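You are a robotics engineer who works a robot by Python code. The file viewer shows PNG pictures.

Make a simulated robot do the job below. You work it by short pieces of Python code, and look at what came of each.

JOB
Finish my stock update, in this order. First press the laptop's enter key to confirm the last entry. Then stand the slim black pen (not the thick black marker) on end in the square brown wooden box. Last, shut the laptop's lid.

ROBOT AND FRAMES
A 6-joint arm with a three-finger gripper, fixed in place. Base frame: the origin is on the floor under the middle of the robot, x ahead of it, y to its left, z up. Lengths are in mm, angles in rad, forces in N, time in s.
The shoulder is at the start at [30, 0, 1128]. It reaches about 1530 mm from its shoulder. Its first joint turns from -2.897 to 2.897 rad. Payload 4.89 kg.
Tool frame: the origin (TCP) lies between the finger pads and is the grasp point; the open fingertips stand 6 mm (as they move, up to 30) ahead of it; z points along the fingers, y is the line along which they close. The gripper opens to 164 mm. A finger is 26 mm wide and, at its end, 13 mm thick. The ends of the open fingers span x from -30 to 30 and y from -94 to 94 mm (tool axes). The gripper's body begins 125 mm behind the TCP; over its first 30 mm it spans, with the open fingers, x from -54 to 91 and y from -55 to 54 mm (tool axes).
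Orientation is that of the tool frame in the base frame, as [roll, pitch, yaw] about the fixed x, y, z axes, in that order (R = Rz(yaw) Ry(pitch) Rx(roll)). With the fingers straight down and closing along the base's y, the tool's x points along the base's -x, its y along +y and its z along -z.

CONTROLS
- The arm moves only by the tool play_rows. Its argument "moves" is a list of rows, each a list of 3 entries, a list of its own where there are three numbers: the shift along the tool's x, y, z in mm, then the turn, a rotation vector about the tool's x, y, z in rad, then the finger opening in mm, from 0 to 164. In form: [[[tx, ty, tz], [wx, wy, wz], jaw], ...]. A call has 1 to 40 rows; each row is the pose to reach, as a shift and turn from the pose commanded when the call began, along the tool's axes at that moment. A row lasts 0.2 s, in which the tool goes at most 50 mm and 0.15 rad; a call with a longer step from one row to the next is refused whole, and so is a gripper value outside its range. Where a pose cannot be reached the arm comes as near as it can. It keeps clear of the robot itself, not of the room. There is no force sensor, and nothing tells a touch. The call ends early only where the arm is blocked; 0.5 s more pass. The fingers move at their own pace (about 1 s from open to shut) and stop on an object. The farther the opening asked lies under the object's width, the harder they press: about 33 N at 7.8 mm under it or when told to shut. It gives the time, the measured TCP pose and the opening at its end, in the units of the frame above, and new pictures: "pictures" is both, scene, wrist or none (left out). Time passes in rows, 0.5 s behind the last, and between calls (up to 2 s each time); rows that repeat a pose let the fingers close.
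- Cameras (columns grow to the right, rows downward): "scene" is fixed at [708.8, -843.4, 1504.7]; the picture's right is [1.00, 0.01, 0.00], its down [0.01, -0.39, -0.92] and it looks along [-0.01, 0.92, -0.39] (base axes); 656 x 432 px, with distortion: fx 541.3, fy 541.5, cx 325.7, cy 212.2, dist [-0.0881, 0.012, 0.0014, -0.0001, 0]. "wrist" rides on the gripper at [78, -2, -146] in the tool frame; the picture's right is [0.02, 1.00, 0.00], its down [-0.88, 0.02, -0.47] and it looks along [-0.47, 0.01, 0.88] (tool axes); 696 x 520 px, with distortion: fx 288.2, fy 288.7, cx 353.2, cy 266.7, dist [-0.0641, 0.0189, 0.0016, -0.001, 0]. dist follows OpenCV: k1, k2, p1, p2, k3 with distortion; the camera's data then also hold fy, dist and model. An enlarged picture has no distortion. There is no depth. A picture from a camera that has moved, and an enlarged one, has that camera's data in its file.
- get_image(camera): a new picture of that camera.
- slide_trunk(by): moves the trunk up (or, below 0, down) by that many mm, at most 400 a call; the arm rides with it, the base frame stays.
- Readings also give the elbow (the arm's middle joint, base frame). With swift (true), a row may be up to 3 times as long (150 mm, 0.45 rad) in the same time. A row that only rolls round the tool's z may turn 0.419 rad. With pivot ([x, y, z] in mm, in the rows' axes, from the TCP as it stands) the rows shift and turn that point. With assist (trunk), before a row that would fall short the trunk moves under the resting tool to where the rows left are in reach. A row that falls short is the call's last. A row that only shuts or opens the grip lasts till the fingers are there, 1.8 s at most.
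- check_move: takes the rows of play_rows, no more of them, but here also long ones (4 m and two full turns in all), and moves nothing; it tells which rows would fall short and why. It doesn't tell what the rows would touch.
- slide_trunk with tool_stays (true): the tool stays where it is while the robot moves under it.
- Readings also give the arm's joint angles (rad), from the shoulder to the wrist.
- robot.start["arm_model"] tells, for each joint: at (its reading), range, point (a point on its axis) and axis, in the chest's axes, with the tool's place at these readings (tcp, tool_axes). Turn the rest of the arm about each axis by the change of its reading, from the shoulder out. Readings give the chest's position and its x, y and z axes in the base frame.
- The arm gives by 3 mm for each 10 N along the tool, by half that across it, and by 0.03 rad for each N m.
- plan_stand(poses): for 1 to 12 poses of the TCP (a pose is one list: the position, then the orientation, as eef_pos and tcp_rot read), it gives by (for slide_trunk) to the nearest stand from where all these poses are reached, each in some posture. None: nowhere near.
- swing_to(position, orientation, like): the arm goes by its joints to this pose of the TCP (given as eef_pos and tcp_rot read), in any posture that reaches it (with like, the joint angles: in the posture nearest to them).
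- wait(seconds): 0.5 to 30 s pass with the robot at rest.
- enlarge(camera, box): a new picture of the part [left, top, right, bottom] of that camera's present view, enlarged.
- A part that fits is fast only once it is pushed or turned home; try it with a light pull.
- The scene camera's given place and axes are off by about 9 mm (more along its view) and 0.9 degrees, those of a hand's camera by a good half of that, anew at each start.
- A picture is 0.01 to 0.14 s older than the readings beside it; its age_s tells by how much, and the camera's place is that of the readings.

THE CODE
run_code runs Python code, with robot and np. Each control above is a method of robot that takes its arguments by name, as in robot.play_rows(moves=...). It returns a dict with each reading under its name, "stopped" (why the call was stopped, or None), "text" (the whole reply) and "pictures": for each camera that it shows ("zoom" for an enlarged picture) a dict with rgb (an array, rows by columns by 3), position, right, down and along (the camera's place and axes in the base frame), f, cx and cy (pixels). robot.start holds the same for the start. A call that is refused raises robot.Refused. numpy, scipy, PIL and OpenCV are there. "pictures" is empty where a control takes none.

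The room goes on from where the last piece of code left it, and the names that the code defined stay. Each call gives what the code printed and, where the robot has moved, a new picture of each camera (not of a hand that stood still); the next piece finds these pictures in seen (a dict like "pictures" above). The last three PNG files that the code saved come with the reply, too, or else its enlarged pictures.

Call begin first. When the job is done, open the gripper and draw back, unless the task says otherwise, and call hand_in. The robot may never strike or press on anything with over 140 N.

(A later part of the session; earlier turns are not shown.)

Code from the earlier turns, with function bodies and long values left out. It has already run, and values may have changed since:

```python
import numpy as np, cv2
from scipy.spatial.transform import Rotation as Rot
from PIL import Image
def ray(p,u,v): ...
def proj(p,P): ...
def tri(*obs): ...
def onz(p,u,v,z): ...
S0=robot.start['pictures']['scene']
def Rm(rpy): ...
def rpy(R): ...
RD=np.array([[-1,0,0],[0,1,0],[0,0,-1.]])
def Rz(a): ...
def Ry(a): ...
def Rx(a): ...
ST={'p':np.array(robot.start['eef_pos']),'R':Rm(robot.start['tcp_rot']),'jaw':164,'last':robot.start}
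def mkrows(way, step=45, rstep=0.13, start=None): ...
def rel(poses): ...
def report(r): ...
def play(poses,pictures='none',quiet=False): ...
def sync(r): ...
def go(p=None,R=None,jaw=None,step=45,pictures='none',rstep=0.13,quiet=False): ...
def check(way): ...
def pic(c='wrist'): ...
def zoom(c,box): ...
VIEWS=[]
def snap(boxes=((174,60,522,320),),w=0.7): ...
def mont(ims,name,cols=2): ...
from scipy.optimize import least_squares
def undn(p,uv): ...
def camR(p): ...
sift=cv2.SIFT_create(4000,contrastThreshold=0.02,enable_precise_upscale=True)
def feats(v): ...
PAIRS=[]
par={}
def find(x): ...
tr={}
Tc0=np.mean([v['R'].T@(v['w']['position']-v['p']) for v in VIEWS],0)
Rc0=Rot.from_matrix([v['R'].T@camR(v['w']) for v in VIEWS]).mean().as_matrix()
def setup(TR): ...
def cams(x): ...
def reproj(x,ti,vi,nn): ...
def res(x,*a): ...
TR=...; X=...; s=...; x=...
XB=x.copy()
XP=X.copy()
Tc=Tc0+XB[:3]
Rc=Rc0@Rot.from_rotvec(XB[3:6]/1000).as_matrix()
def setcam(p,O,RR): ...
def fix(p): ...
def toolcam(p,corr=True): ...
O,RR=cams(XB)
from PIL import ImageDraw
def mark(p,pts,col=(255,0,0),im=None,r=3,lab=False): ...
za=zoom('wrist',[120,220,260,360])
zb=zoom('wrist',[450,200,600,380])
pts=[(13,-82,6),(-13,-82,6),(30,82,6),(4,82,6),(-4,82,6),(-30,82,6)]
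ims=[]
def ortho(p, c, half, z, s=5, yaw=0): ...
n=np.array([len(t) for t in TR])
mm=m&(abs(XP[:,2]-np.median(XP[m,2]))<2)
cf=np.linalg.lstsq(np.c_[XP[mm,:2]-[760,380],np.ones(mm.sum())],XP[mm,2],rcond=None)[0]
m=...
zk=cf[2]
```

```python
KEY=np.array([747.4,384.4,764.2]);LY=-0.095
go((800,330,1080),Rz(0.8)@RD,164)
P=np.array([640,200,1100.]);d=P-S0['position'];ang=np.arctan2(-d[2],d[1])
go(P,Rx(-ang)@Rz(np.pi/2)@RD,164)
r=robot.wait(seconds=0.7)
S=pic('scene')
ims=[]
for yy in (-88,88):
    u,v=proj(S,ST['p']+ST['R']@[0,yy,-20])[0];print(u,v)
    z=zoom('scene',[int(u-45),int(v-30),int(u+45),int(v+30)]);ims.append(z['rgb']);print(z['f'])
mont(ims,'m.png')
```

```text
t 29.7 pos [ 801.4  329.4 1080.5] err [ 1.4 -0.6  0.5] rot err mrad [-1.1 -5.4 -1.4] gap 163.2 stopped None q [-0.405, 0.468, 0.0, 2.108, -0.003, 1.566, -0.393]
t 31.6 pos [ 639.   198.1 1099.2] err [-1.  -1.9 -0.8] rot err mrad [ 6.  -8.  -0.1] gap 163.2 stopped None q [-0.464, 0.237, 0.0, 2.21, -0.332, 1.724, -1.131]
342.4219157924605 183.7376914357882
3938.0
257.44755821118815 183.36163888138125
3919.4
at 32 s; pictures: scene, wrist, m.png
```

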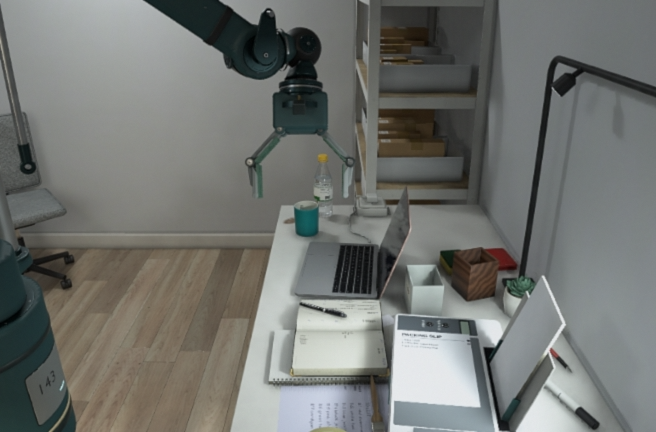

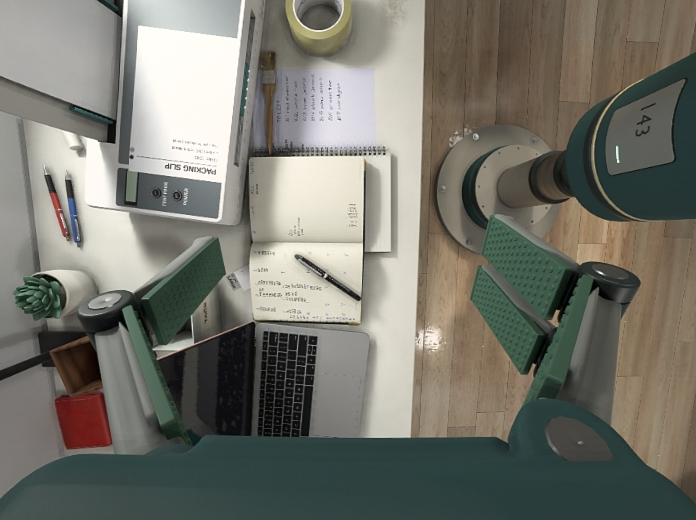

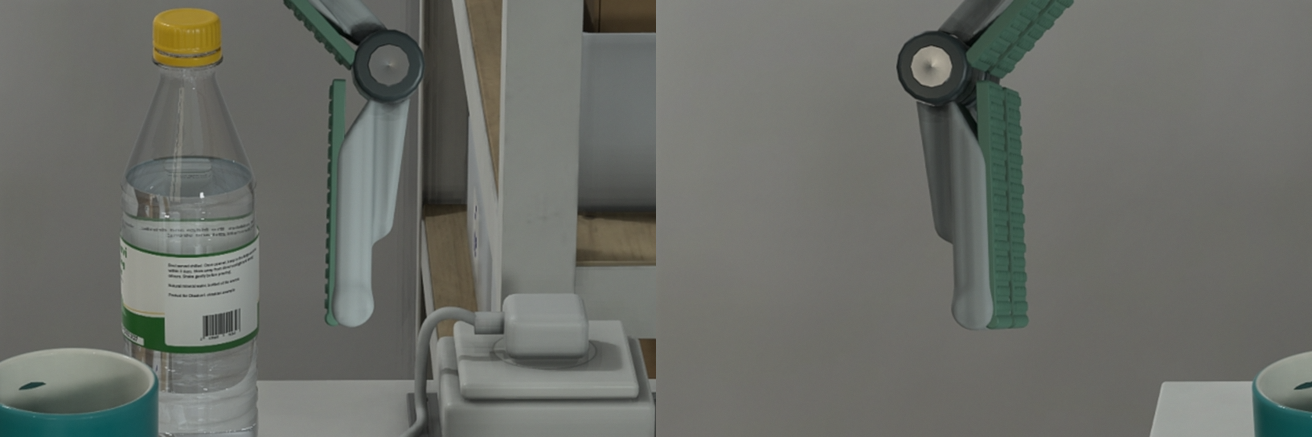

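```python
RK=Rz(LY)@Ry(0.22)@Rx(0.2)@Rz(np.pi/2)@RD
CT=np.array([12.5,-88.3,0.2])
aim=KEY+Rz(LY)@[-1,-2,0]
def keypose(h): return aim+[0,0,5.8+h]-RK@CT
print(keypose(0))
check([(keypose(200),RK,164),(keypose(-3),RK,164)])
go(keypose(200),RK,164)
go(keypose(50),step=30)
go(keypose(12),step=10)
r=robot.wait(seconds=0.7);report(r)
KB=[150,190,290,295]
def keyshots():
    zw=fix(zoom('wrist',KB));zs=zoom('scene',[325,255,385,300]);return zw,zs
zw,zs=keyshots()
kc=[KEY+Rz(LY)@[a,b,0] for a,b in [(8,15),(8,-15),(-8,-15),(-8,15),(0,0)]]
mont([np.array(mark(zw,kc)),zs['rgb']],'m.png')
```

```text
[662.2 402.8 791.9]
every row is in reach
t 34.0 pos [662.4 400.8 993.2] err [ 0.2 -2.   1.3] rot err mrad [-8.1  0.4  6.9] gap 164.0 stopped None q [-0.456, 0.48, 0.0, 2.332, 0.279, 1.655, -0.99]
t 35.4 pos [662.8 400.7 840.6] err [ 0.6 -2.1 -1.3] rot err mrad [ 3.9 -0.3  3.1] gap 163.8 stopped None q [-0.452, 0.684, 0.0, 2.576, 0.288, 1.649, -0.993]
t 36.5 pos [662.7 402.3 804.6] err [ 0.5 -0.5  0.7] rot err mrad [ 1.8 -1.   2.9] gap 163.8 stopped None q [-0.454, 0.742, 0.0, 2.63, 0.286, 1.649, -0.993]
t 37.2 pos [662.8 402.3 804.9] err [ 0.6 -0.5  1. ] rot err mrad [-1.2 -0.6  1.9] gap 163.8 stopped None q [-0.454, 0.74, 0.0, 2.63, 0.286, 1.649, -0.991]
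at 37 s; pictures: scene, wrist, m.png
```

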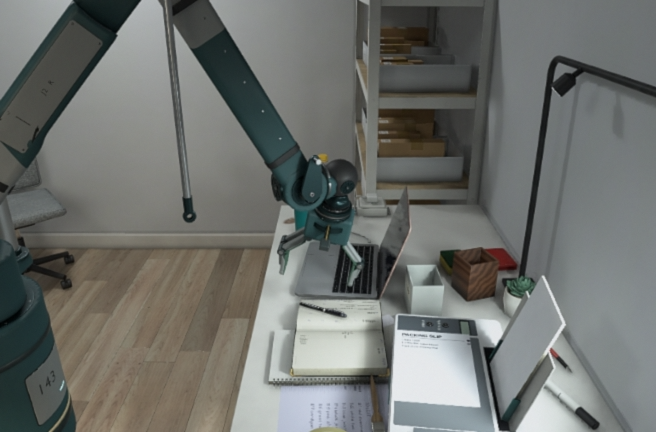

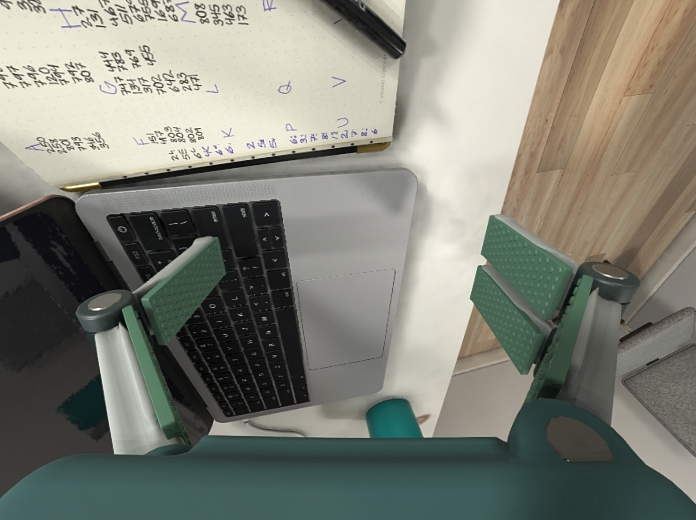

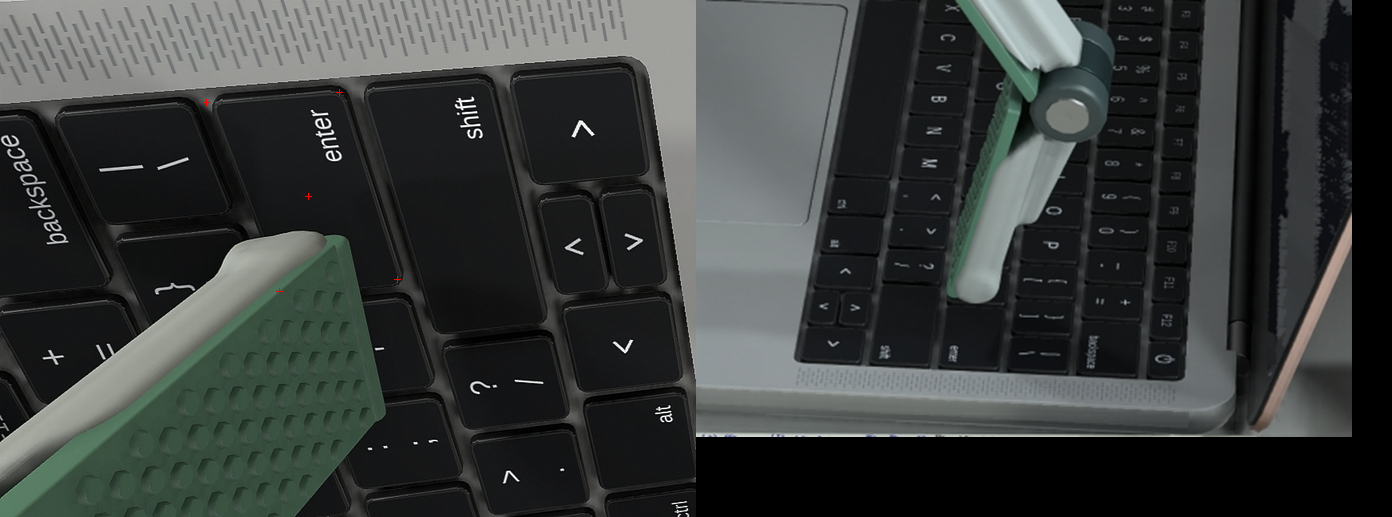

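```python
aim=aim+Rz(LY)@[-0.5,0.3,0]
go(keypose(3),step=3)
r=robot.wait(seconds=0.7);report(r)
zw3,zs3=keyshots()
mont([np.array(mark(zw3,kc)),zs3['rgb']],'m.png')
```

```text
t 38.3 pos [661.7 402.3 795.3] err [-0.  -0.8  0.4] rot err mrad [-1.2 -0.6  1.9] gap 163.8 stopped None q [-0.456, 0.756, 0.0, 2.644, 0.286, 1.649, -0.991]
t 39.0 pos [661.7 402.5 795.4] err [-0.  -0.6  0.5] rot err mrad [-1.2 -0.6  1.9] gap 163.8 stopped None q [-0.456, 0.756, 0.0, 2.644, 0.286, 1.649, -0.991]
at 39 s; pictures: scene, wrist, m.png
```

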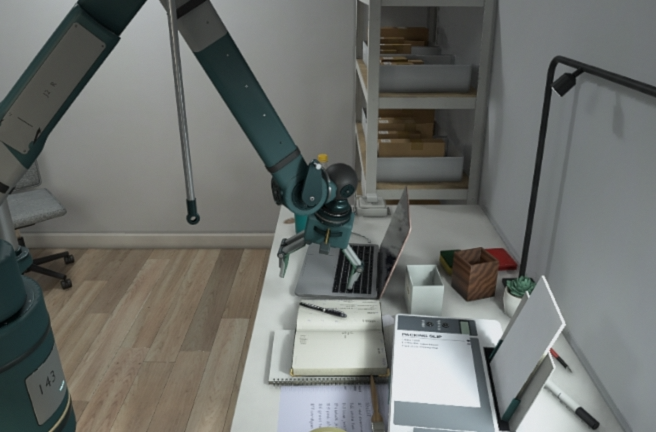

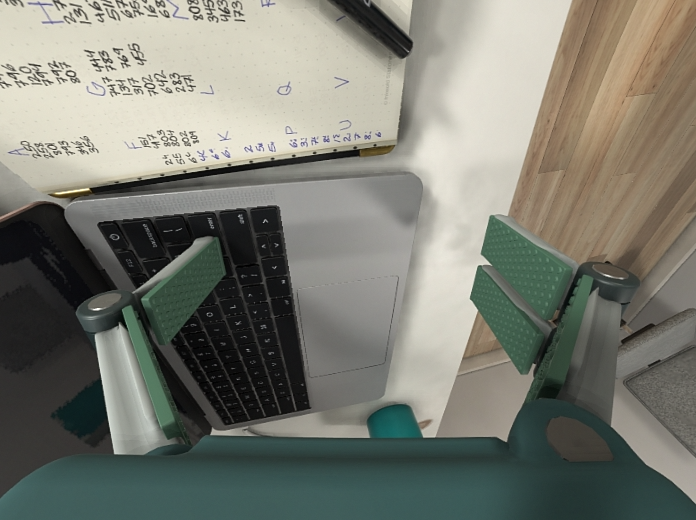

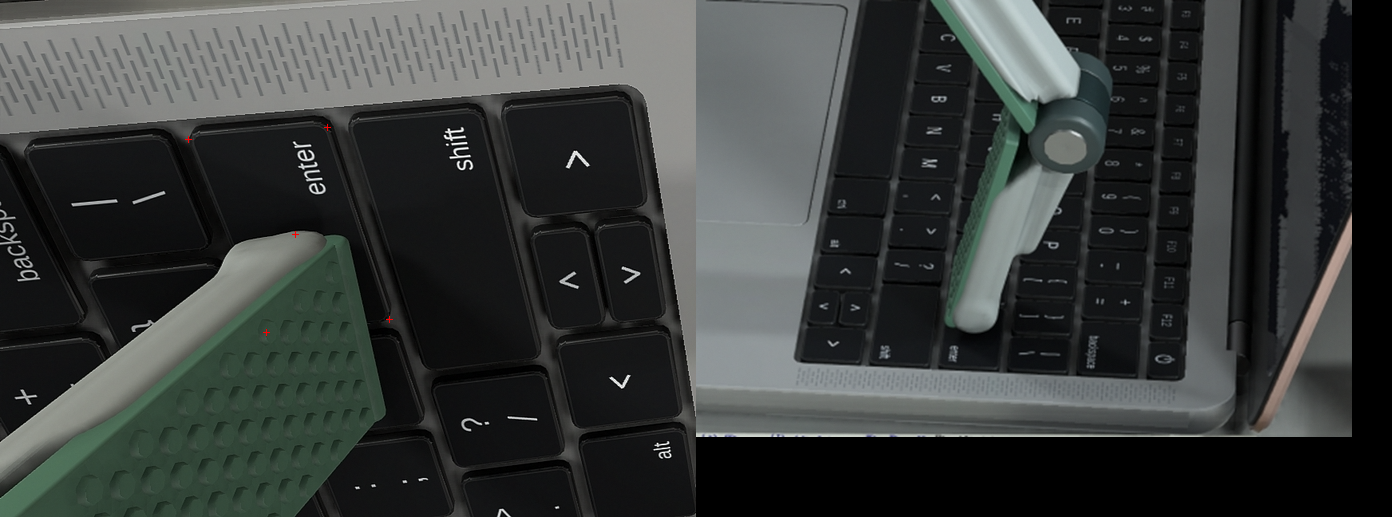

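```python
def shift(a,b,box,m=10):
    x0,y0,x1,y1=box
    ga=cv2.GaussianBlur(cv2.cvtColor(a,cv2.COLOR_RGB2GRAY).astype(np.float32),(0,0),1);gb=cv2.GaussianBlur(cv2.cvtColor(b,cv2.COLOR_RGB2GRAY).astype(np.float32),(0,0),1)
    c=cv2.matchTemplate(gb[y0-m:y1+m,x0-m:x1+m],ga[y0:y1,x0:x1],cv2.TM_CCOEFF_NORMED)
    j,i=np.unravel_index(c.argmax(),c.shape);j=np.clip(j,1,2*m-1);i=np.clip(i,1,2*m-1)
    f=lambda l,c0,r:(l-r)/(2*(l-2*c0+r))
    return np.array([i-m+f(*c[j,i-1:i+2]),j-m+f(*c[j-1:j+2,i]),c.max()*10])
LOG=[];prev=0
for h in [1,-0.5,-2,-3.2,-4.4]:
    r=go(keypose(h),step=1.5,quiet=True)
    zs=zoom('scene',[325,255,385,300]);zw=fix(zoom('wrist',KB))
    e=shift(zs3['rgb'],zs['rgb'],(250,342,272,367));s_=shift(zs3['rgb'],zs['rgb'],(180,341,200,365));f_=shift(zs3['rgb'],zs['rgb'],(255,270,305,325),40)
    print(h,r['clock'],np.array(r['eef_pos'])-ST['p'],'enter',e,'shift',s_,'finger',f_)
    LOG.append((h,zs,zw))
    if e[1]>2 and e[1]-prev<0.4: break
    prev=e[1]
go(keypose(15),step=8)
zs=zoom('scene',[325,255,385,300]);print('after',shift(zs3['rgb'],zs['rgb'],(250,342,272,367)))
go(keypose(60),step=20)
mont([LOG[0][2]['rgb'],LOG[-1][2]['rgb'],LOG[0][1]['rgb'],LOG[-1][1]['rgb']],'m.png')
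```

```text
1 39.7 [ 0.3 -1.3  0.9] enter [-0.1  0.5  9.8] shift [-0.  0. 10.] finger [-0.1  4.7 10. ]
-0.5 40.2 [ 0.4 -1.2  0.1] enter [0.  3.4 9.4] shift [-0.  0. 10.] finger [-0.1  8.9 10. ]
-2 40.8 [ 0.9 -0.4  0.9] enter [0.  3.4 9.4] shift [-0.  0. 10.] finger [-0.   9.4 10. ]
t 41.9 pos [661.4 401.4 807.2] err [-0.3 -1.7  0.3] rot err mrad [-0.1  0.3  4.1] gap 163.7 stopped None q [-0.456, 0.737, 0.0, 2.627, 0.284, 1.649, -0.991]
after [ 0.1 -0.1  9.9]
t 42.9 pos [662.1 402.4 851.7] err [ 0.4 -0.7 -0.2] rot err mrad [-2.1  0.5  4.1] gap 163.7 stopped None q [-0.454, 0.667, 0.0, 2.56, 0.284, 1.649, -0.991]
at 43 s; pictures: scene, wrist, m.png
```

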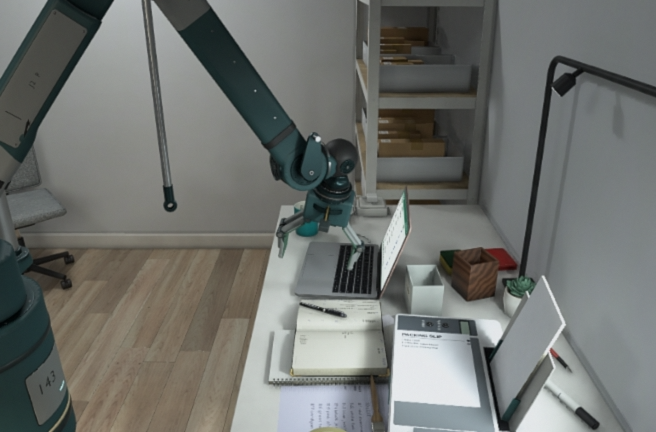

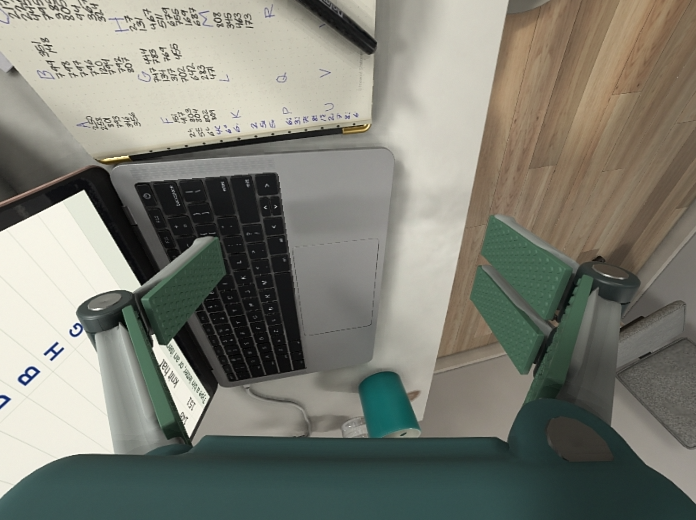

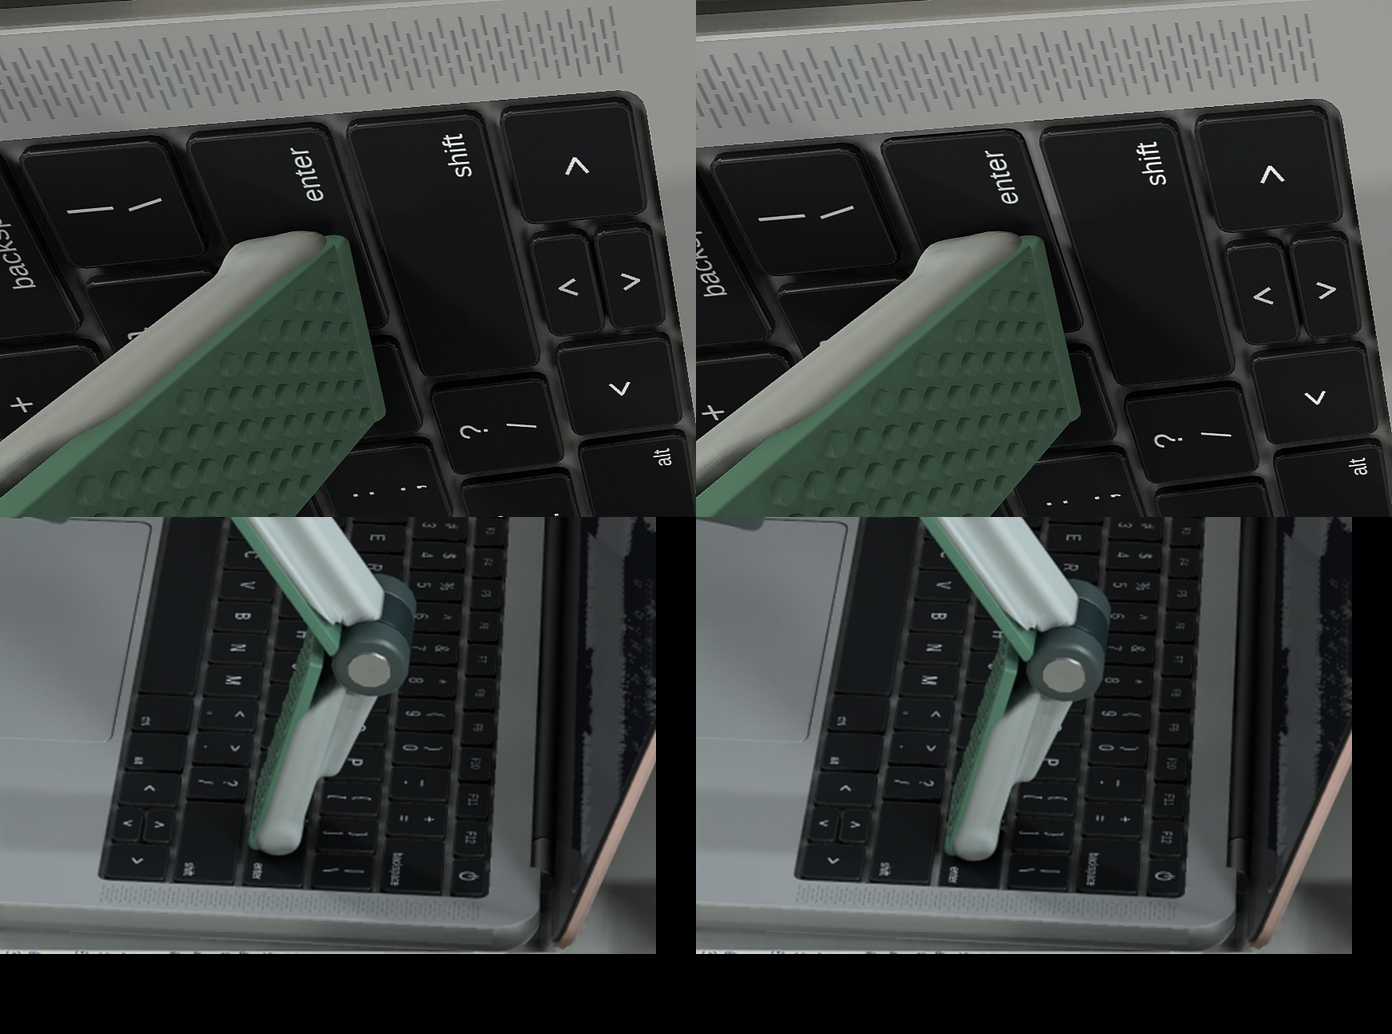

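```python
go(keypose(190))
go((660,480,1000),Rz(LY)@Ry(-0.25)@RD,164)
robot.wait(seconds=0.6)
z=zoom('wrist',[200,190,520,430])
Image.fromarray(z['rgb'][::-1,::-1]).save('m.png')
```

```text
t 43.9 pos [662.9 400.  981. ] err [ 1.2 -3.1 -0.9] rot err mrad [-2.6 -3.3  3.3] gap 163.7 stopped None q [-0.454, 0.49, 0.0, 2.351, 0.283, 1.651, -0.991]
t 47.1 pos [659.6 478.7 999.8] err [-0.4 -1.3 -0.2] rot err mrad [1.8 2.8 1.8] gap 163.7 stopped None q [-0.716, 0.428, 0.0, 2.337, -0.182, 1.401, 0.826]
at 48 s; pictures: scene, wrist, m.png
```

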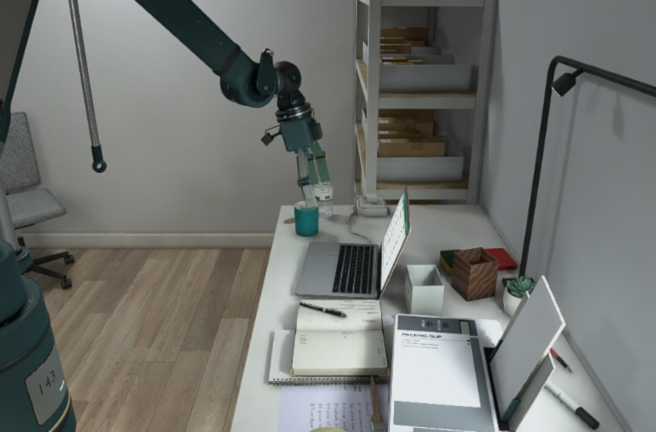

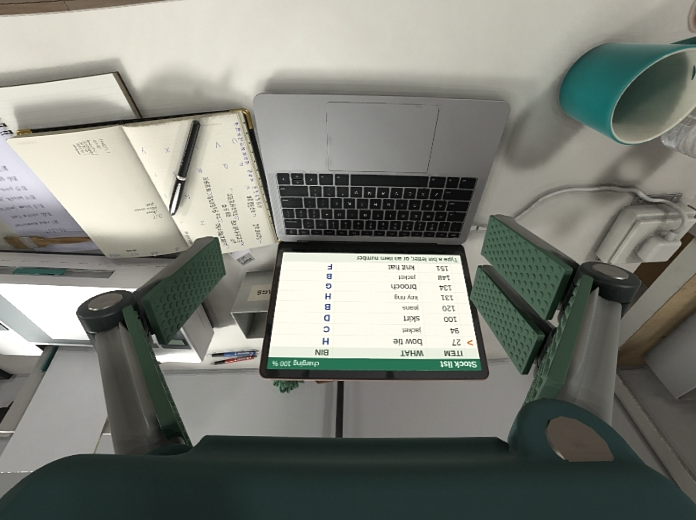

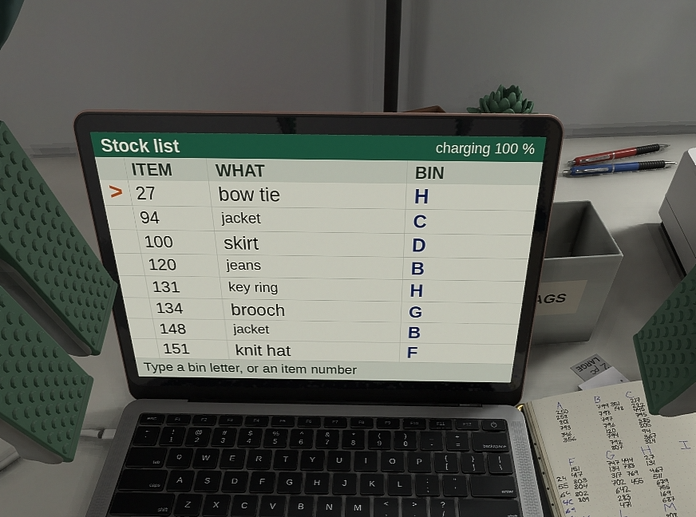

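```python
def zoomat(P,half=70,c='wrist',base=None):
    w=base or fix(pic('wrist'))
    u,v=proj(w,P)[0];hw=half;hh=half*520/696
    u=np.clip(u,hw,696-hw);v=np.clip(v,hh,520-hh)
    return fix(zoom('wrist',[int(u-hw),int(v-hh),int(u+hw),int(v+hh)]))
PC=np.array([680,265,788.]);PY=np.arctan2(-80,111)
PV=[]
for off,R in [((40,0,130),Rz(PY)@RD),((40,110,130),Rz(PY)@Rx(-0.2)@RD),((40,-110,150),Rz(PY)@Rx(0.2)@RD)]:
    go(PC+Rz(PY)@off,R,164);robot.wait(seconds=0.7)
    PV.append(zoomat(PC,110))
mont([p['rgb'] for p in PV],'m.png')
BX=np.array([1062,395,845.])
mont([np.clip(ortho(VIEWS[k]['Z'] if k!=10 else VIEWS[k]['W'],BX,60,845,4).astype(int)*2,0,255).astype(np.uint8) for k in (8,9,10)],'m2.png',3)
```

```text
t 50.0 pos [712.6 241.7 916.8] err [ 0.1  0.1 -1.2] rot err mrad [-1.9  0.1 -5.1] gap 163.7 stopped None q [-0.342, 0.508, 0.0, 2.48, -0.002, 1.573, 0.967]
t 51.8 pos [777.7 332.  917.6] err [ 0.9  1.1 -0.4] rot err mrad [-3.4  4.9 -4.1] gap 163.7 stopped None q [-0.452, 0.688, 0.0, 2.334, -0.096, 1.752, 1.072]
t 54.4 pos [648.9 150.2 936.9] err [ 0.8 -2.2 -1.1] rot err mrad [1.6 1.3 1.9] gap 164.0 stopped None q [-0.173, 0.339, 0.0, 2.567, 0.143, 1.429, 0.785]
at 55 s; pictures: scene, wrist, m.png, m2.png
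```

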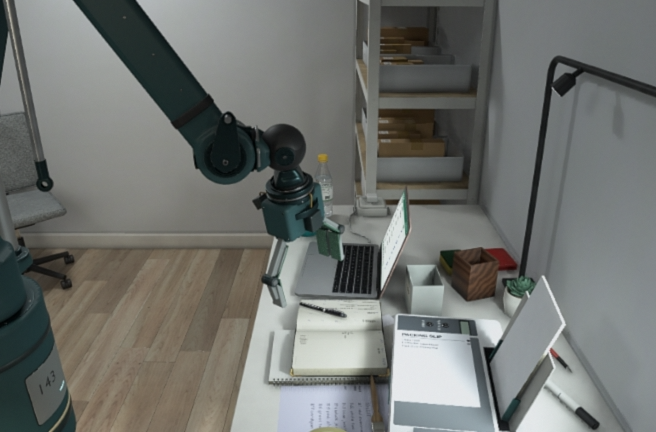

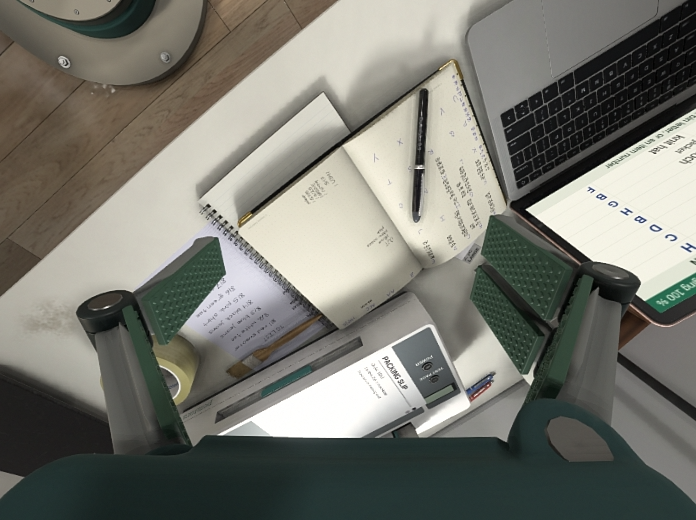

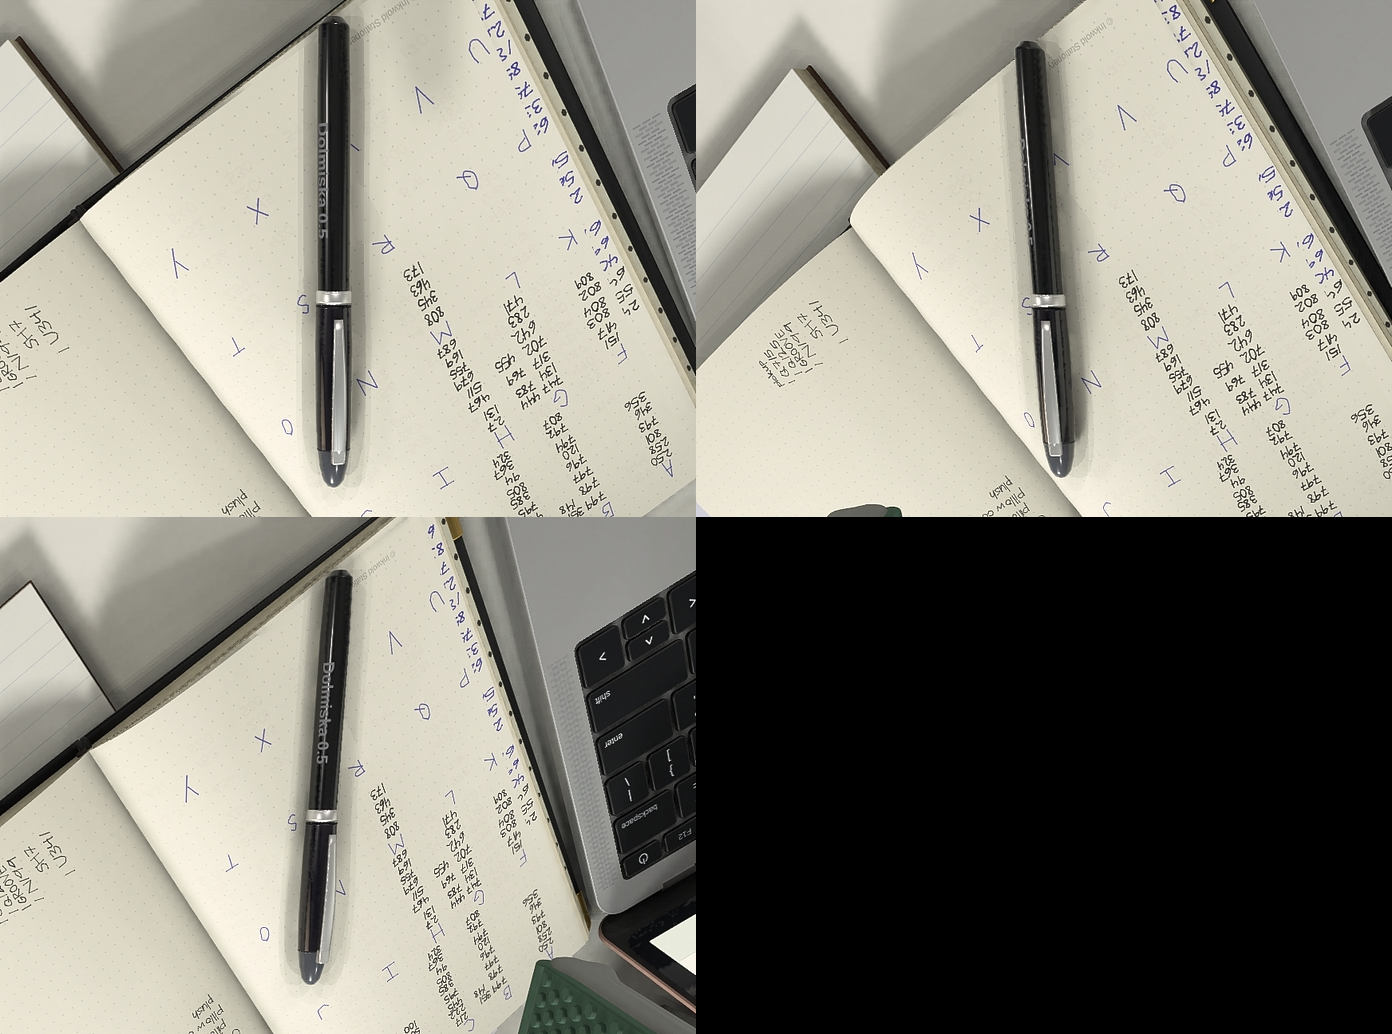

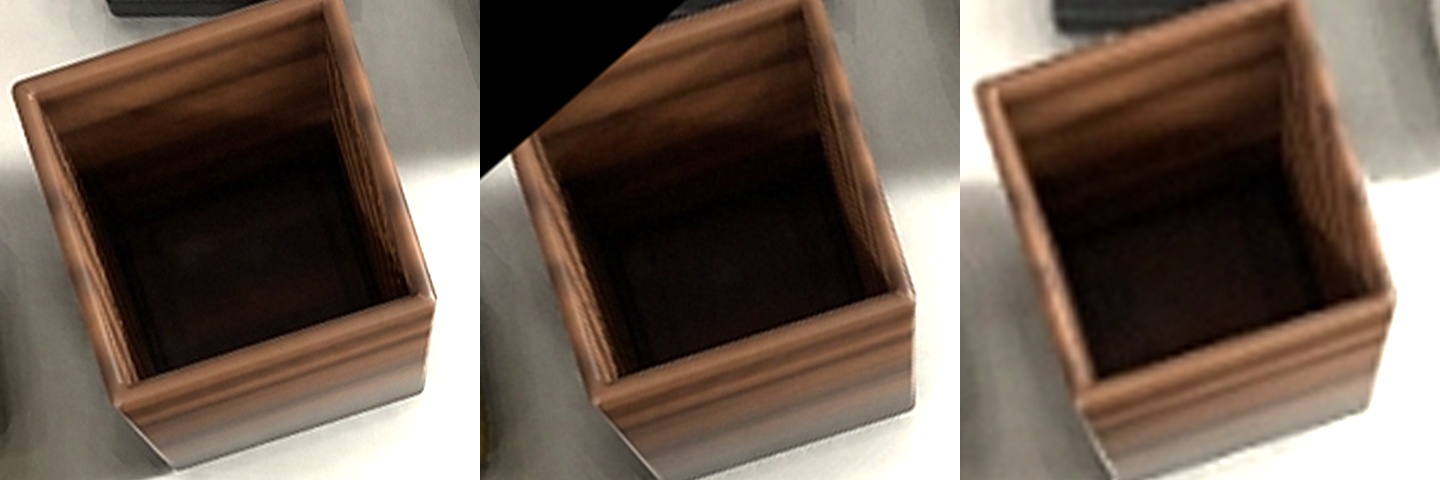

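```python
def t3(a,b,c): return tri((PV[0],*a),(PV[1],b[0]-696,b[1]),(PV[2],c[0],c[1]-517))
A,e=t3((335,16),(1025,41),(340,570));print('rear',A,e)
B,e=t3((333,487),(1062,477),(310,985));print('cap',B,e)
print('len',np.linalg.norm(B-A),(B-A)/np.linalg.norm(B-A)*1000)
print('dia',31/PV[0]['f']*((A+B)/2-PV[0]['position'])@PV[0]['along'])
PG=[]
for n_,a,b,c in [('V',(415,87),(1119,106),(388,631)),('X',(258,211),(979,219),(263,740)),('Y',(179,267),(919,267),(189,792)),('Q',(467,180),(1175,194),(423,712)),('T',(233,352),(955,350),(227,866)),('O',(288,427),(1030,420),(264,934)),('R',(383,245),(1098,254),(357,768)),('I',(443,477),(1167,476),(392,971))]:
    X,e=t3(a,b,c);PG.append(X);print(n_,X,e)
PG=np.array(PG)
m=(XP[:,0]>600)&(XP[:,0]<810)&(XP[:,1]>200)&(XP[:,1]<335)&(n>=3)
import matplotlib;matplotlib.use('Agg');import matplotlib.pyplot as plt
plt.figure(figsize=(10,5));plt.scatter(XP[m,1],XP[m,2],c=XP[m,0]);plt.colorbar();plt.plot(PG[:,1],PG[:,2],'rx');plt.plot([A[1],B[1]],[A[2],B[2]],'k');plt.grid();plt.savefig('m.png')
```

```text
rear [623.1 299.4 778.1] [0.5, 0.5, 0.0]
cap [736.2 219.6 792.6] [0.8, 0.4, 0.4]
len 139.1103700118371 [ 812.6 -573.5  103.9]
dia 9.820680744691089
V [651.5 309.8 768. ] [0.7, 0.7, 0.4]
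X [651.5 250.6 781.6] [0.5, 0.5, 0.3]
Y [650.  219.9 781.9] [0.4, 0.2, 0.3]
Q [682.7 309.5 769.3] [0.9, 0.7, 0.4]
T [679.1 217.2 789.4] [1.8, 1.6, 1.2]
O [712.6 216.5 780.5] [0.6, 0.5, 0.3]
R [682.6 276.9 776.1] [0.7, 0.8, 0.5]
I [757.6 251.7 785.2] [0.7, 0.5, 0.3]
Traceback (most recent call last):
  File "code17", line 12, in <module>
    import matplotlib;matplotlib.use('Agg');import matplotlib.pyplot as plt
    ^^^^^^^^^^^^^^^^^
ModuleNotFoundError: No module named 'matplotlib'
at 55 s; pictures: none, as the robot has not moved
```

```python
DB=np.array([VIEWS[i]['d'][a] for t in TR for i,a in t]);DBi=np.array([k for k,t in enumerate(TR) for _ in t])
def refine(p,minlen=3,excl=None):
    k,d=sift.detectAndCompute(cv2.cvtColor(p['rgb'],cv2.COLOR_RGB2GRAY),None)
    uv=np.array([x.pt for x in k]);pu=proj(p,XP);I=[];J=[]
    for t in range(len(TR)):
        if len(TR[t])<minlen or (excl and excl(XP[t])): continue
        c=np.where(np.linalg.norm(uv-pu[t],axis=1)<p['f']*0.015)[0]
        if len(c)==0: continue
        dd=np.linalg.norm(d[c][:,None]-DB[DBi==t][None],axis=2).min(1)
        if dd.min()<220: I.append(t);J.append(c[dd.argmin()])
    mk=lambda x:setcam(p,p['position']+x[:3],Rot.from_rotvec(x[3:]/1000).as_matrix()@camR(p))
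    f=lambda x:np.r_[((proj(mk(x),XP[I])-uv[J])/(p['f']*0.001)).ravel(),x[:3]/0.8,x[3:]/2]
    s=least_squares(f,np.zeros(6),loss='soft_l1')
    print('refine',len(I),s.x,'med %.2f'%np.median(abs(s.fun)));return mk(s.x)
PV=[refine(p) for p in PV]
A,e=t3((335,16),(1025,41),(340,570));print('rear',A,e)
B,e=t3((333,487),(1062,477),(310,985));print('cap',B,e)
print('ring',t3((334,297),(1048,300),(322,816)))
print('len',np.linalg.norm(B-A),(B-A)/np.linalg.norm(B-A)*1000)
for n_,a,b,c in [('V',(415,87),(1119,106),(388,631)),('X',(258,211),(979,219),(263,740)),('Y',(179,267),(919,267),(189,792)),('Q',(467,180),(1175,194),(423,712)),('T',(233,352),(955,350),(227,866)),('O',(288,427),(1030,420),(264,934)),('R',(383,245),(1098,254),(357,768)),('I',(443,477),(1167,476),(392,971))]:
    X,e=t3(a,b,c);print(n_,X,e)
im=Image.new('RGB',(1000,400),'white');d=ImageDraw.Draw(im)
f=lambda P:((P[1]-190)*6,(810-P[2])*6)
for z in range(750,811,10): d.line([0,(810-z)*6,1000,(810-z)*6],fill=(200,200,200));d.text((0,(810-z)*6),str(z),fill=0)
for y in range(200,350,20): d.line([(y-190)*6,0,(y-190)*6,400],fill=(200,200,200));d.text(((y-190)*6,385),str(y),fill=0)
for P in XP[m]:
    u,v=f(P);c=int(np.clip((P[0]-620)/190*255,0,255));d.ellipse([u-3,v-3,u+3,v+3],fill=(c,0,255-c))
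d.line([*f(A),*f(B)],fill=0);im.save('m.png')
```

```text
refine 65 [ 0.6  0.1 -0.1  0.8 -0.5 -0.5] med 0.36
refine 56 [-0.2 -0.1  0.7 -0.1  0.5 -3.2] med 0.33
refine 58 [0.4 0.  0.9 0.2 1.7 0.2] med 0.47
rear [623.2 299.6 779.2] [0.5, 0.3, 0.3]
cap [735.8 219.9 794. ] [0.1, 0.3, 0.3]
ring (array([685.3, 255.7, 786.9]), [0.1, 0.2, 0.2])
len 138.71854771437526 [ 811.5 -574.4  107.1]
V [651.5 310.  769.2] [0.1, 0.2, 0.3]
X [651.4 250.9 782.8] [0.2, 0.2, 0.1]
Y [649.9 220.3 783.1] [0.4, 0.6, 0.3]
Q [682.7 309.6 770.6] [0.3, 0.2, 0.2]
T [679.  217.6 790.8] [2.3, 1.5, 1.4]
O [712.3 216.8 782. ] [0.1, 0.1, 0.1]
R [682.5 277.1 777.4] [0.1, 0.3, 0.3]
I [757.2 251.9 786.6] [0.1, 0.1, 0.0]
at 55 s; pictures: m.png
```

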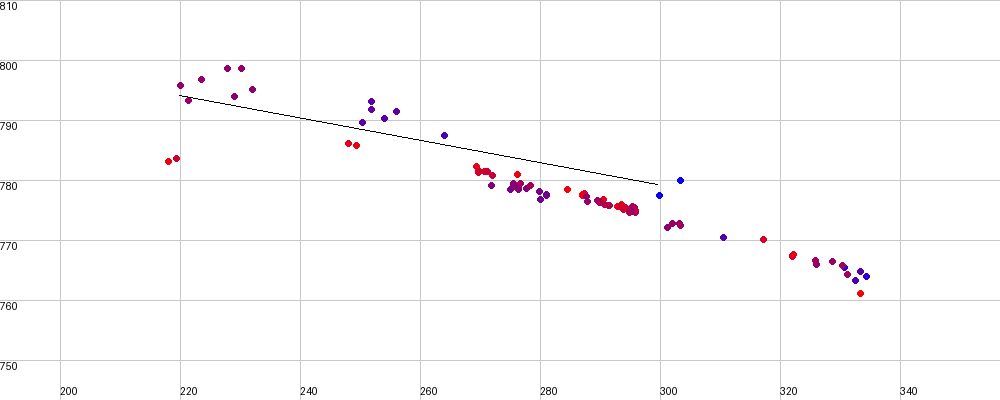

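```python
go((660,230,1000),Rz(np.pi/2*0.5)@RD,164)
P=np.array([640,200,1100.])
go(P,Rx(-ang)@Rz(np.pi/2)@RD,164)
robot.wait(seconds=0.7)
SB=[255,160,345,220]
F={164:(zoom('scene',SB),None,163.7)}
for j in (40,25,10):
    go(jaw=j,quiet=True);r=robot.wait(seconds=0.8);print(r['finger_gap'])
    F[j]=(zoom('scene',SB),zoom('wrist',[283,150,423,290]),r['finger_gap'])
ims=[]
for j in (40,25,10):
    g=F[j][2]/2
    ims.append(np.array(mark(toolcam(F[j][1]),[(a,b,z) for z in (20,25,30) for a,b in ((13,-g),(30,g))],r=5)))
mont(ims,'m.png',3)
mont([F[j][0]['rgb'] for j in (164,40,25,10)],'m2.png')
mont([VIEWS[10]['w']['rgb'],VIEWS[6]['w']['rgb']],'m3.png')
```

```text
t 57.8 pos [660.8 227.6 999.3] err [ 0.8 -2.4 -0.7] rot err mrad [3.2 1.8 3.2] gap 163.5 stopped None q [-0.346, 0.326, 0.0, 2.372, 0.003, 1.573, -0.443]
t 59.6 pos [ 640.5  198.7 1100. ] err [ 0.5 -1.3  0. ] rot err mrad [1.  0.6 3.6] gap 163.5 stopped None q [-0.464, 0.243, 0.0, 2.208, -0.333, 1.731, -1.136]
39.5
24.3
8.7
at 66 s; pictures: scene, wrist, m2.png, m3.png
```

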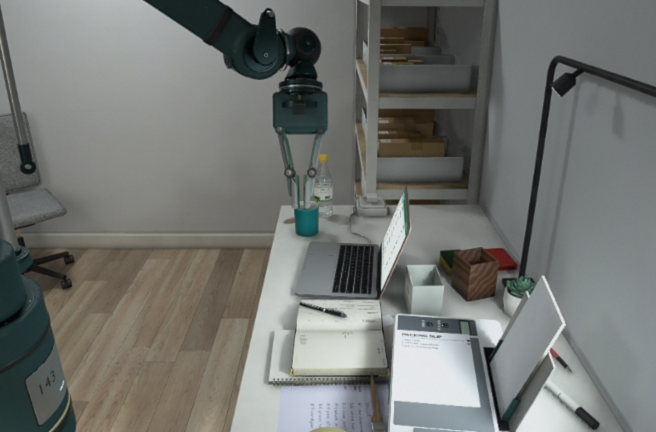

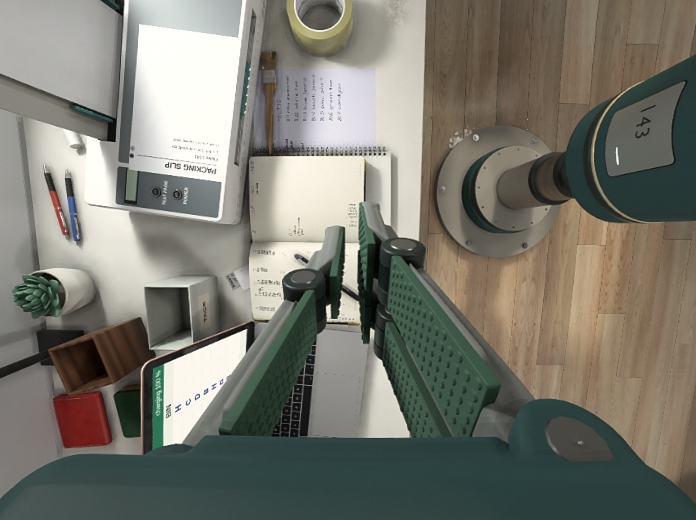

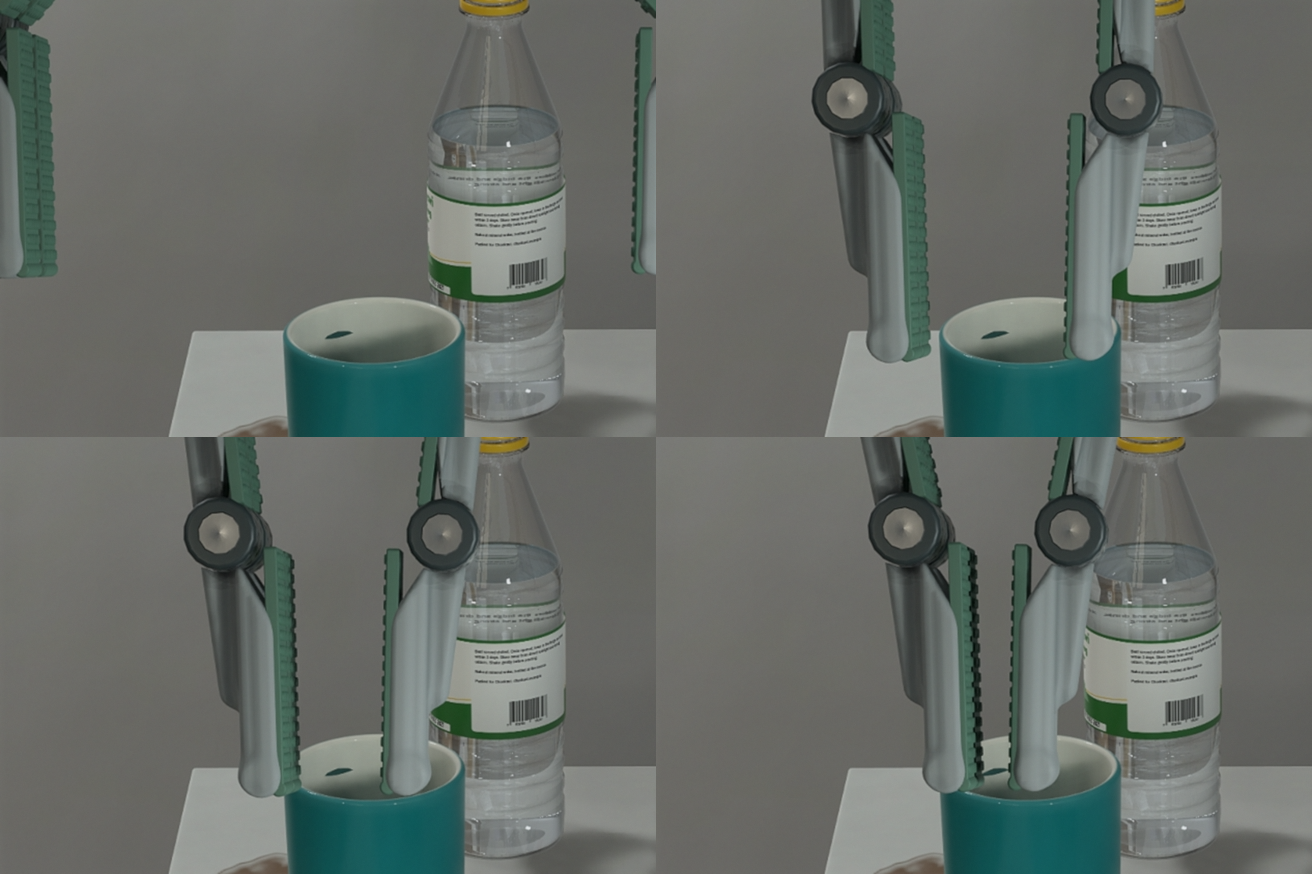

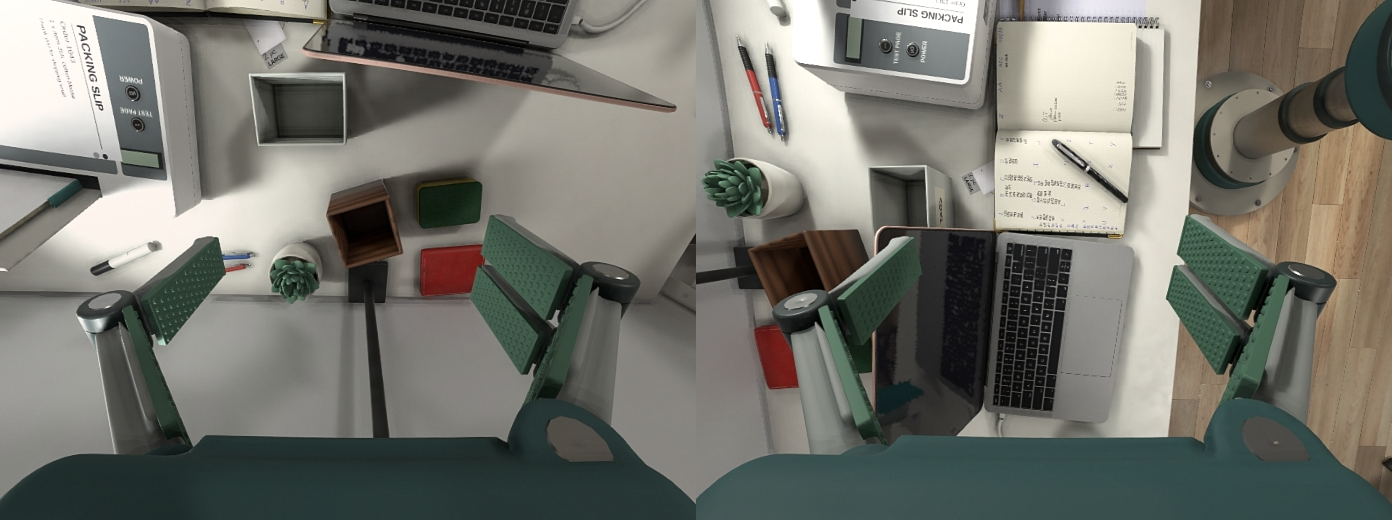

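```python
Wn=fix(pic('wrist'));Sn=pic('scene')
Zs=zoom('scene',[270,170,490,330]);Zk=zoom('scene',[325,255,385,300])
BC=np.array([1073.7,397.8,845.]);BY=np.radians(17.3)
def opx(u,v): return np.array([1122-v/4,455-u/4,845.])
obs=[(Zs,(527,221),opx(118,403)),(Zs,(603,209),opx(14,84)),(Zs,(652,250),opx(338,-17)),(Zs,(575,259),opx(434,300)),(Zs,(108,361),A),(Zs,(236,396),B),
 (Zk,(469,359),np.array([815-85/5,430-285/5,764.2])),
 (F[10][0],(1035-656,791-437),ST['p']+ST['R']@[13,-10.8,28.1]),(F[164][0],(2,276),ST['p']+ST['R']@[30,88.3,6]),(F[164][0],(655,273),ST['p']+ST['R']@[13,-88.3,6])]
def sfix(p,x=None):
    x=XS if x is None else x
    return setcam(p,p['position']+x[:3],Rot.from_rotvec(x[3:]/1000).as_matrix()@camR(p))
f=lambda x:np.r_[np.ravel([(proj(sfix(p,x),P)[0]-uv)/p['f']*1400 for p,uv,P in obs]),x[:3]/9,x[3:]/15]
s=least_squares(f,np.zeros(6),loss='soft_l1');XS=s.x;print(XS,s.fun)
Sc=sfix(Sn);W10=VIEWS[10]['W'];W6=VIEWS[6]['W']
print('lid R',tri((W10,304,49),(W6,875-696,229),(Wn,143,361)))
print('lid L',tri((W10,676,108),(sfix(Zs),397,45)))
print('power btn',tri((W10,133,93),(W6,913-696,47),(Wn,178,195)))
print('test btn',tri((W10,138,124),(W6,886-696,46),(Wn,156,192)))
print('printer back corner',tri((W10,174,214),(Wn,87,202)))
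print('tray top left',tri((Sc,543,276),(W10,0,272)))
print('tray base',tri((W10,80,186),(Wn,112,119)))
print('plant',tri((W10,294,282),(W6,733-696,187),(Wn,38,296)))
print('tags',tri((W10,258,144),(Wn,146,289)),tri((W10,346,143),(Wn,148,349)))
print('lamp base',onz(W10,368,282,755),'wall',onz(W10,300,297,750))
o,d=ray(Sc,543,276)
for y in (150,100,50,0): print('tray ray',o+d*(y-o[1])/d[1])
o,d=ray(Sc,566,324)
for y in (-50,-100,-150): print('tray ray2',o+d*(y-o[1])/d[1])
```

```text
[-19.3  25.   -5.2  -2.4  14.1 -20.8] [-0.2  2.1 -0.3  0.6  1.9 -0.9 -0.3  4.   0.4 -0.4  1.8 -0.5 -1.2 -2.9
 -2.   0.1  0.4  1.5 -0.2 -1.3 -2.1  2.8 -0.6 -0.2  0.9 -1.4]
lid R (array([888.4, 341. , 956.6]), [2.7, 2.4, 3.0])
lid L (array([918.9, 643.6, 949. ]), [4.9, 4.9])
power btn (array([906.1, 126.7, 836.6]), [1.3, 2.4, 1.7])
test btn (array([939.2, 123.6, 837.2]), [0.3, 0.5, 0.3])
printer back corner (array([1050.6,  139.3,  837.6]), [0.1, 0.1])
tray top left (array([1077.3,   40.4,  985.4]), [16.0, 16.0])
tray base (array([1015.2,    9.8,  823.5]), [1.0, 1.0])
plant (array([1161.8,  291.8,  825. ]), [0.9, 1.4, 1.5])
tags (array([959.5, 270.8, 847.1]), [2.9, 2.9]) (array([959.7, 370.8, 848.6]), [1.1, 1.1])
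lamp base [1203.2  412.1  755. ] wall [1241.7  283.9  750. ]
tray ray [1142.2  150.   929.3]
tray ray [1118.8  100.   958.7]
tray ray [1095.4   50.   988.2]
tray ray [1072.1    0.  1017.6]
tray ray2 [1105.3  -50.   949.5]
tray ray2 [1078.2 -100.   985.2]
tray ray2 [1051.2 -150.  1021. ]
at 66 s; pictures: 143_zoom.png, 144_zoom.png
```

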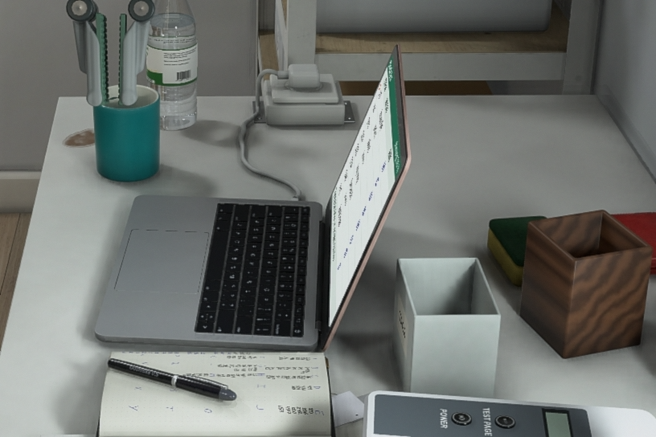

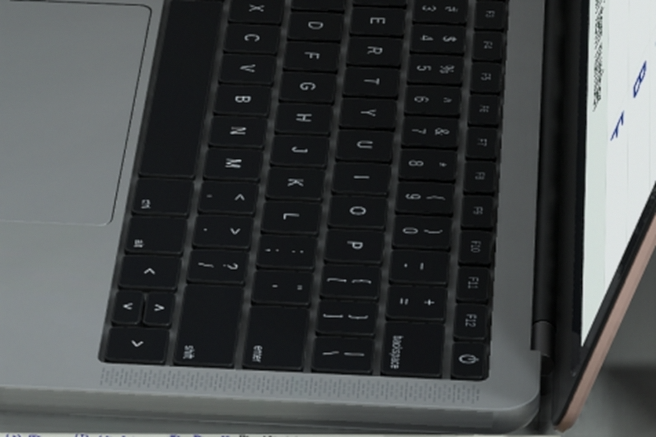

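```python
dp=(B-A)/np.linalg.norm(B-A);npg=np.array([-0.02,0.2,1]);npg/=np.linalg.norm(npg)
ty=np.cross(npg,dp);ty/=np.linalg.norm(ty);tx=-dp;tz=np.cross(tx,ty)
th=np.radians(1.5)
RG=np.c_[tx,ty,tz]@Ry(-th);print('z.d',RG[:,2]@dp*1000,RG*1000)
Gp=A+16*dp
def gpose(h): return Gp-RG@[0,0,23.5+h]
def Rins(az,phi):
    a=np.array([np.cos(az),np.sin(az),0]);z=a*np.cos(phi)-np.array([0,0,1])*np.sin(phi);x=a*np.sin(phi)+np.array([0,0,1])*np.cos(phi)
    return np.c_[x,np.cross(z,x),z]
AZ=np.radians(62.3)
check([(gpose(150),RG,24),(gpose(0),RG,24),(gpose(200),RG,0),((720,250,1050),Rins(AZ,np.pi/2),0),((850,300,1080),Rins(AZ,0.6),0),((1070,400,1020),Rins(AZ,0.3),0),((1085,418,890),Rins(AZ,0.3),0)])
go(gpose(150),RG,24)
go(gpose(25),step=25)
r=robot.wait(seconds=0.7);report(r)
zw=fix(zoom('wrist',[223,150,483,345]))
zs=sfix(zoom('scene',[275,270,365,330]))
mont([np.array(mark(zw,[A,B,Gp],r=6)),np.array(mark(zs,[A,B,Gp],r=6))],'m.png')
```

```text
z.d 26.176948307873165 [[-811.2  584.3   21.7]
 [ 569.4  797.9 -197.6]
 [-132.8 -147.9 -980. ]]
would fall short: row 4, 5, 6, 7 (row 4: joint 6 at its end (1 is at the shoulder); short by 23.0 mm and 0.82 rad; another posture of the arm reaches the last pose; with assist the robot looks for a place from which the rows are in reach)
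t 69.7 pos [631.1 323.7 950.7] err [-1.3 -1.  -0.2] rot err mrad [-0.1 -2.2 -0.4] gap 24.2 stopped None q [-0.572, 0.45, 0.0, 2.447, -0.182, 1.66, 1.187]
t 71.1 pos [635.7 297.8 827.6] err [ 0.6 -2.2 -0.8] rot err mrad [ 0.5 -1.3  1.6] gap 24.2 stopped None q [-0.538, 0.63, 0.0, 2.672, -0.183, 1.653, 1.15]
t 71.8 pos [635.7 298.  827.7] err [ 0.6 -2.  -0.7] rot err mrad [-0.3 -0.8  0.5] gap 24.2 stopped None q [-0.538, 0.63, 0.0, 2.67, -0.182, 1.653, 1.15]
at 72 s; pictures: scene, wrist, m.png
```

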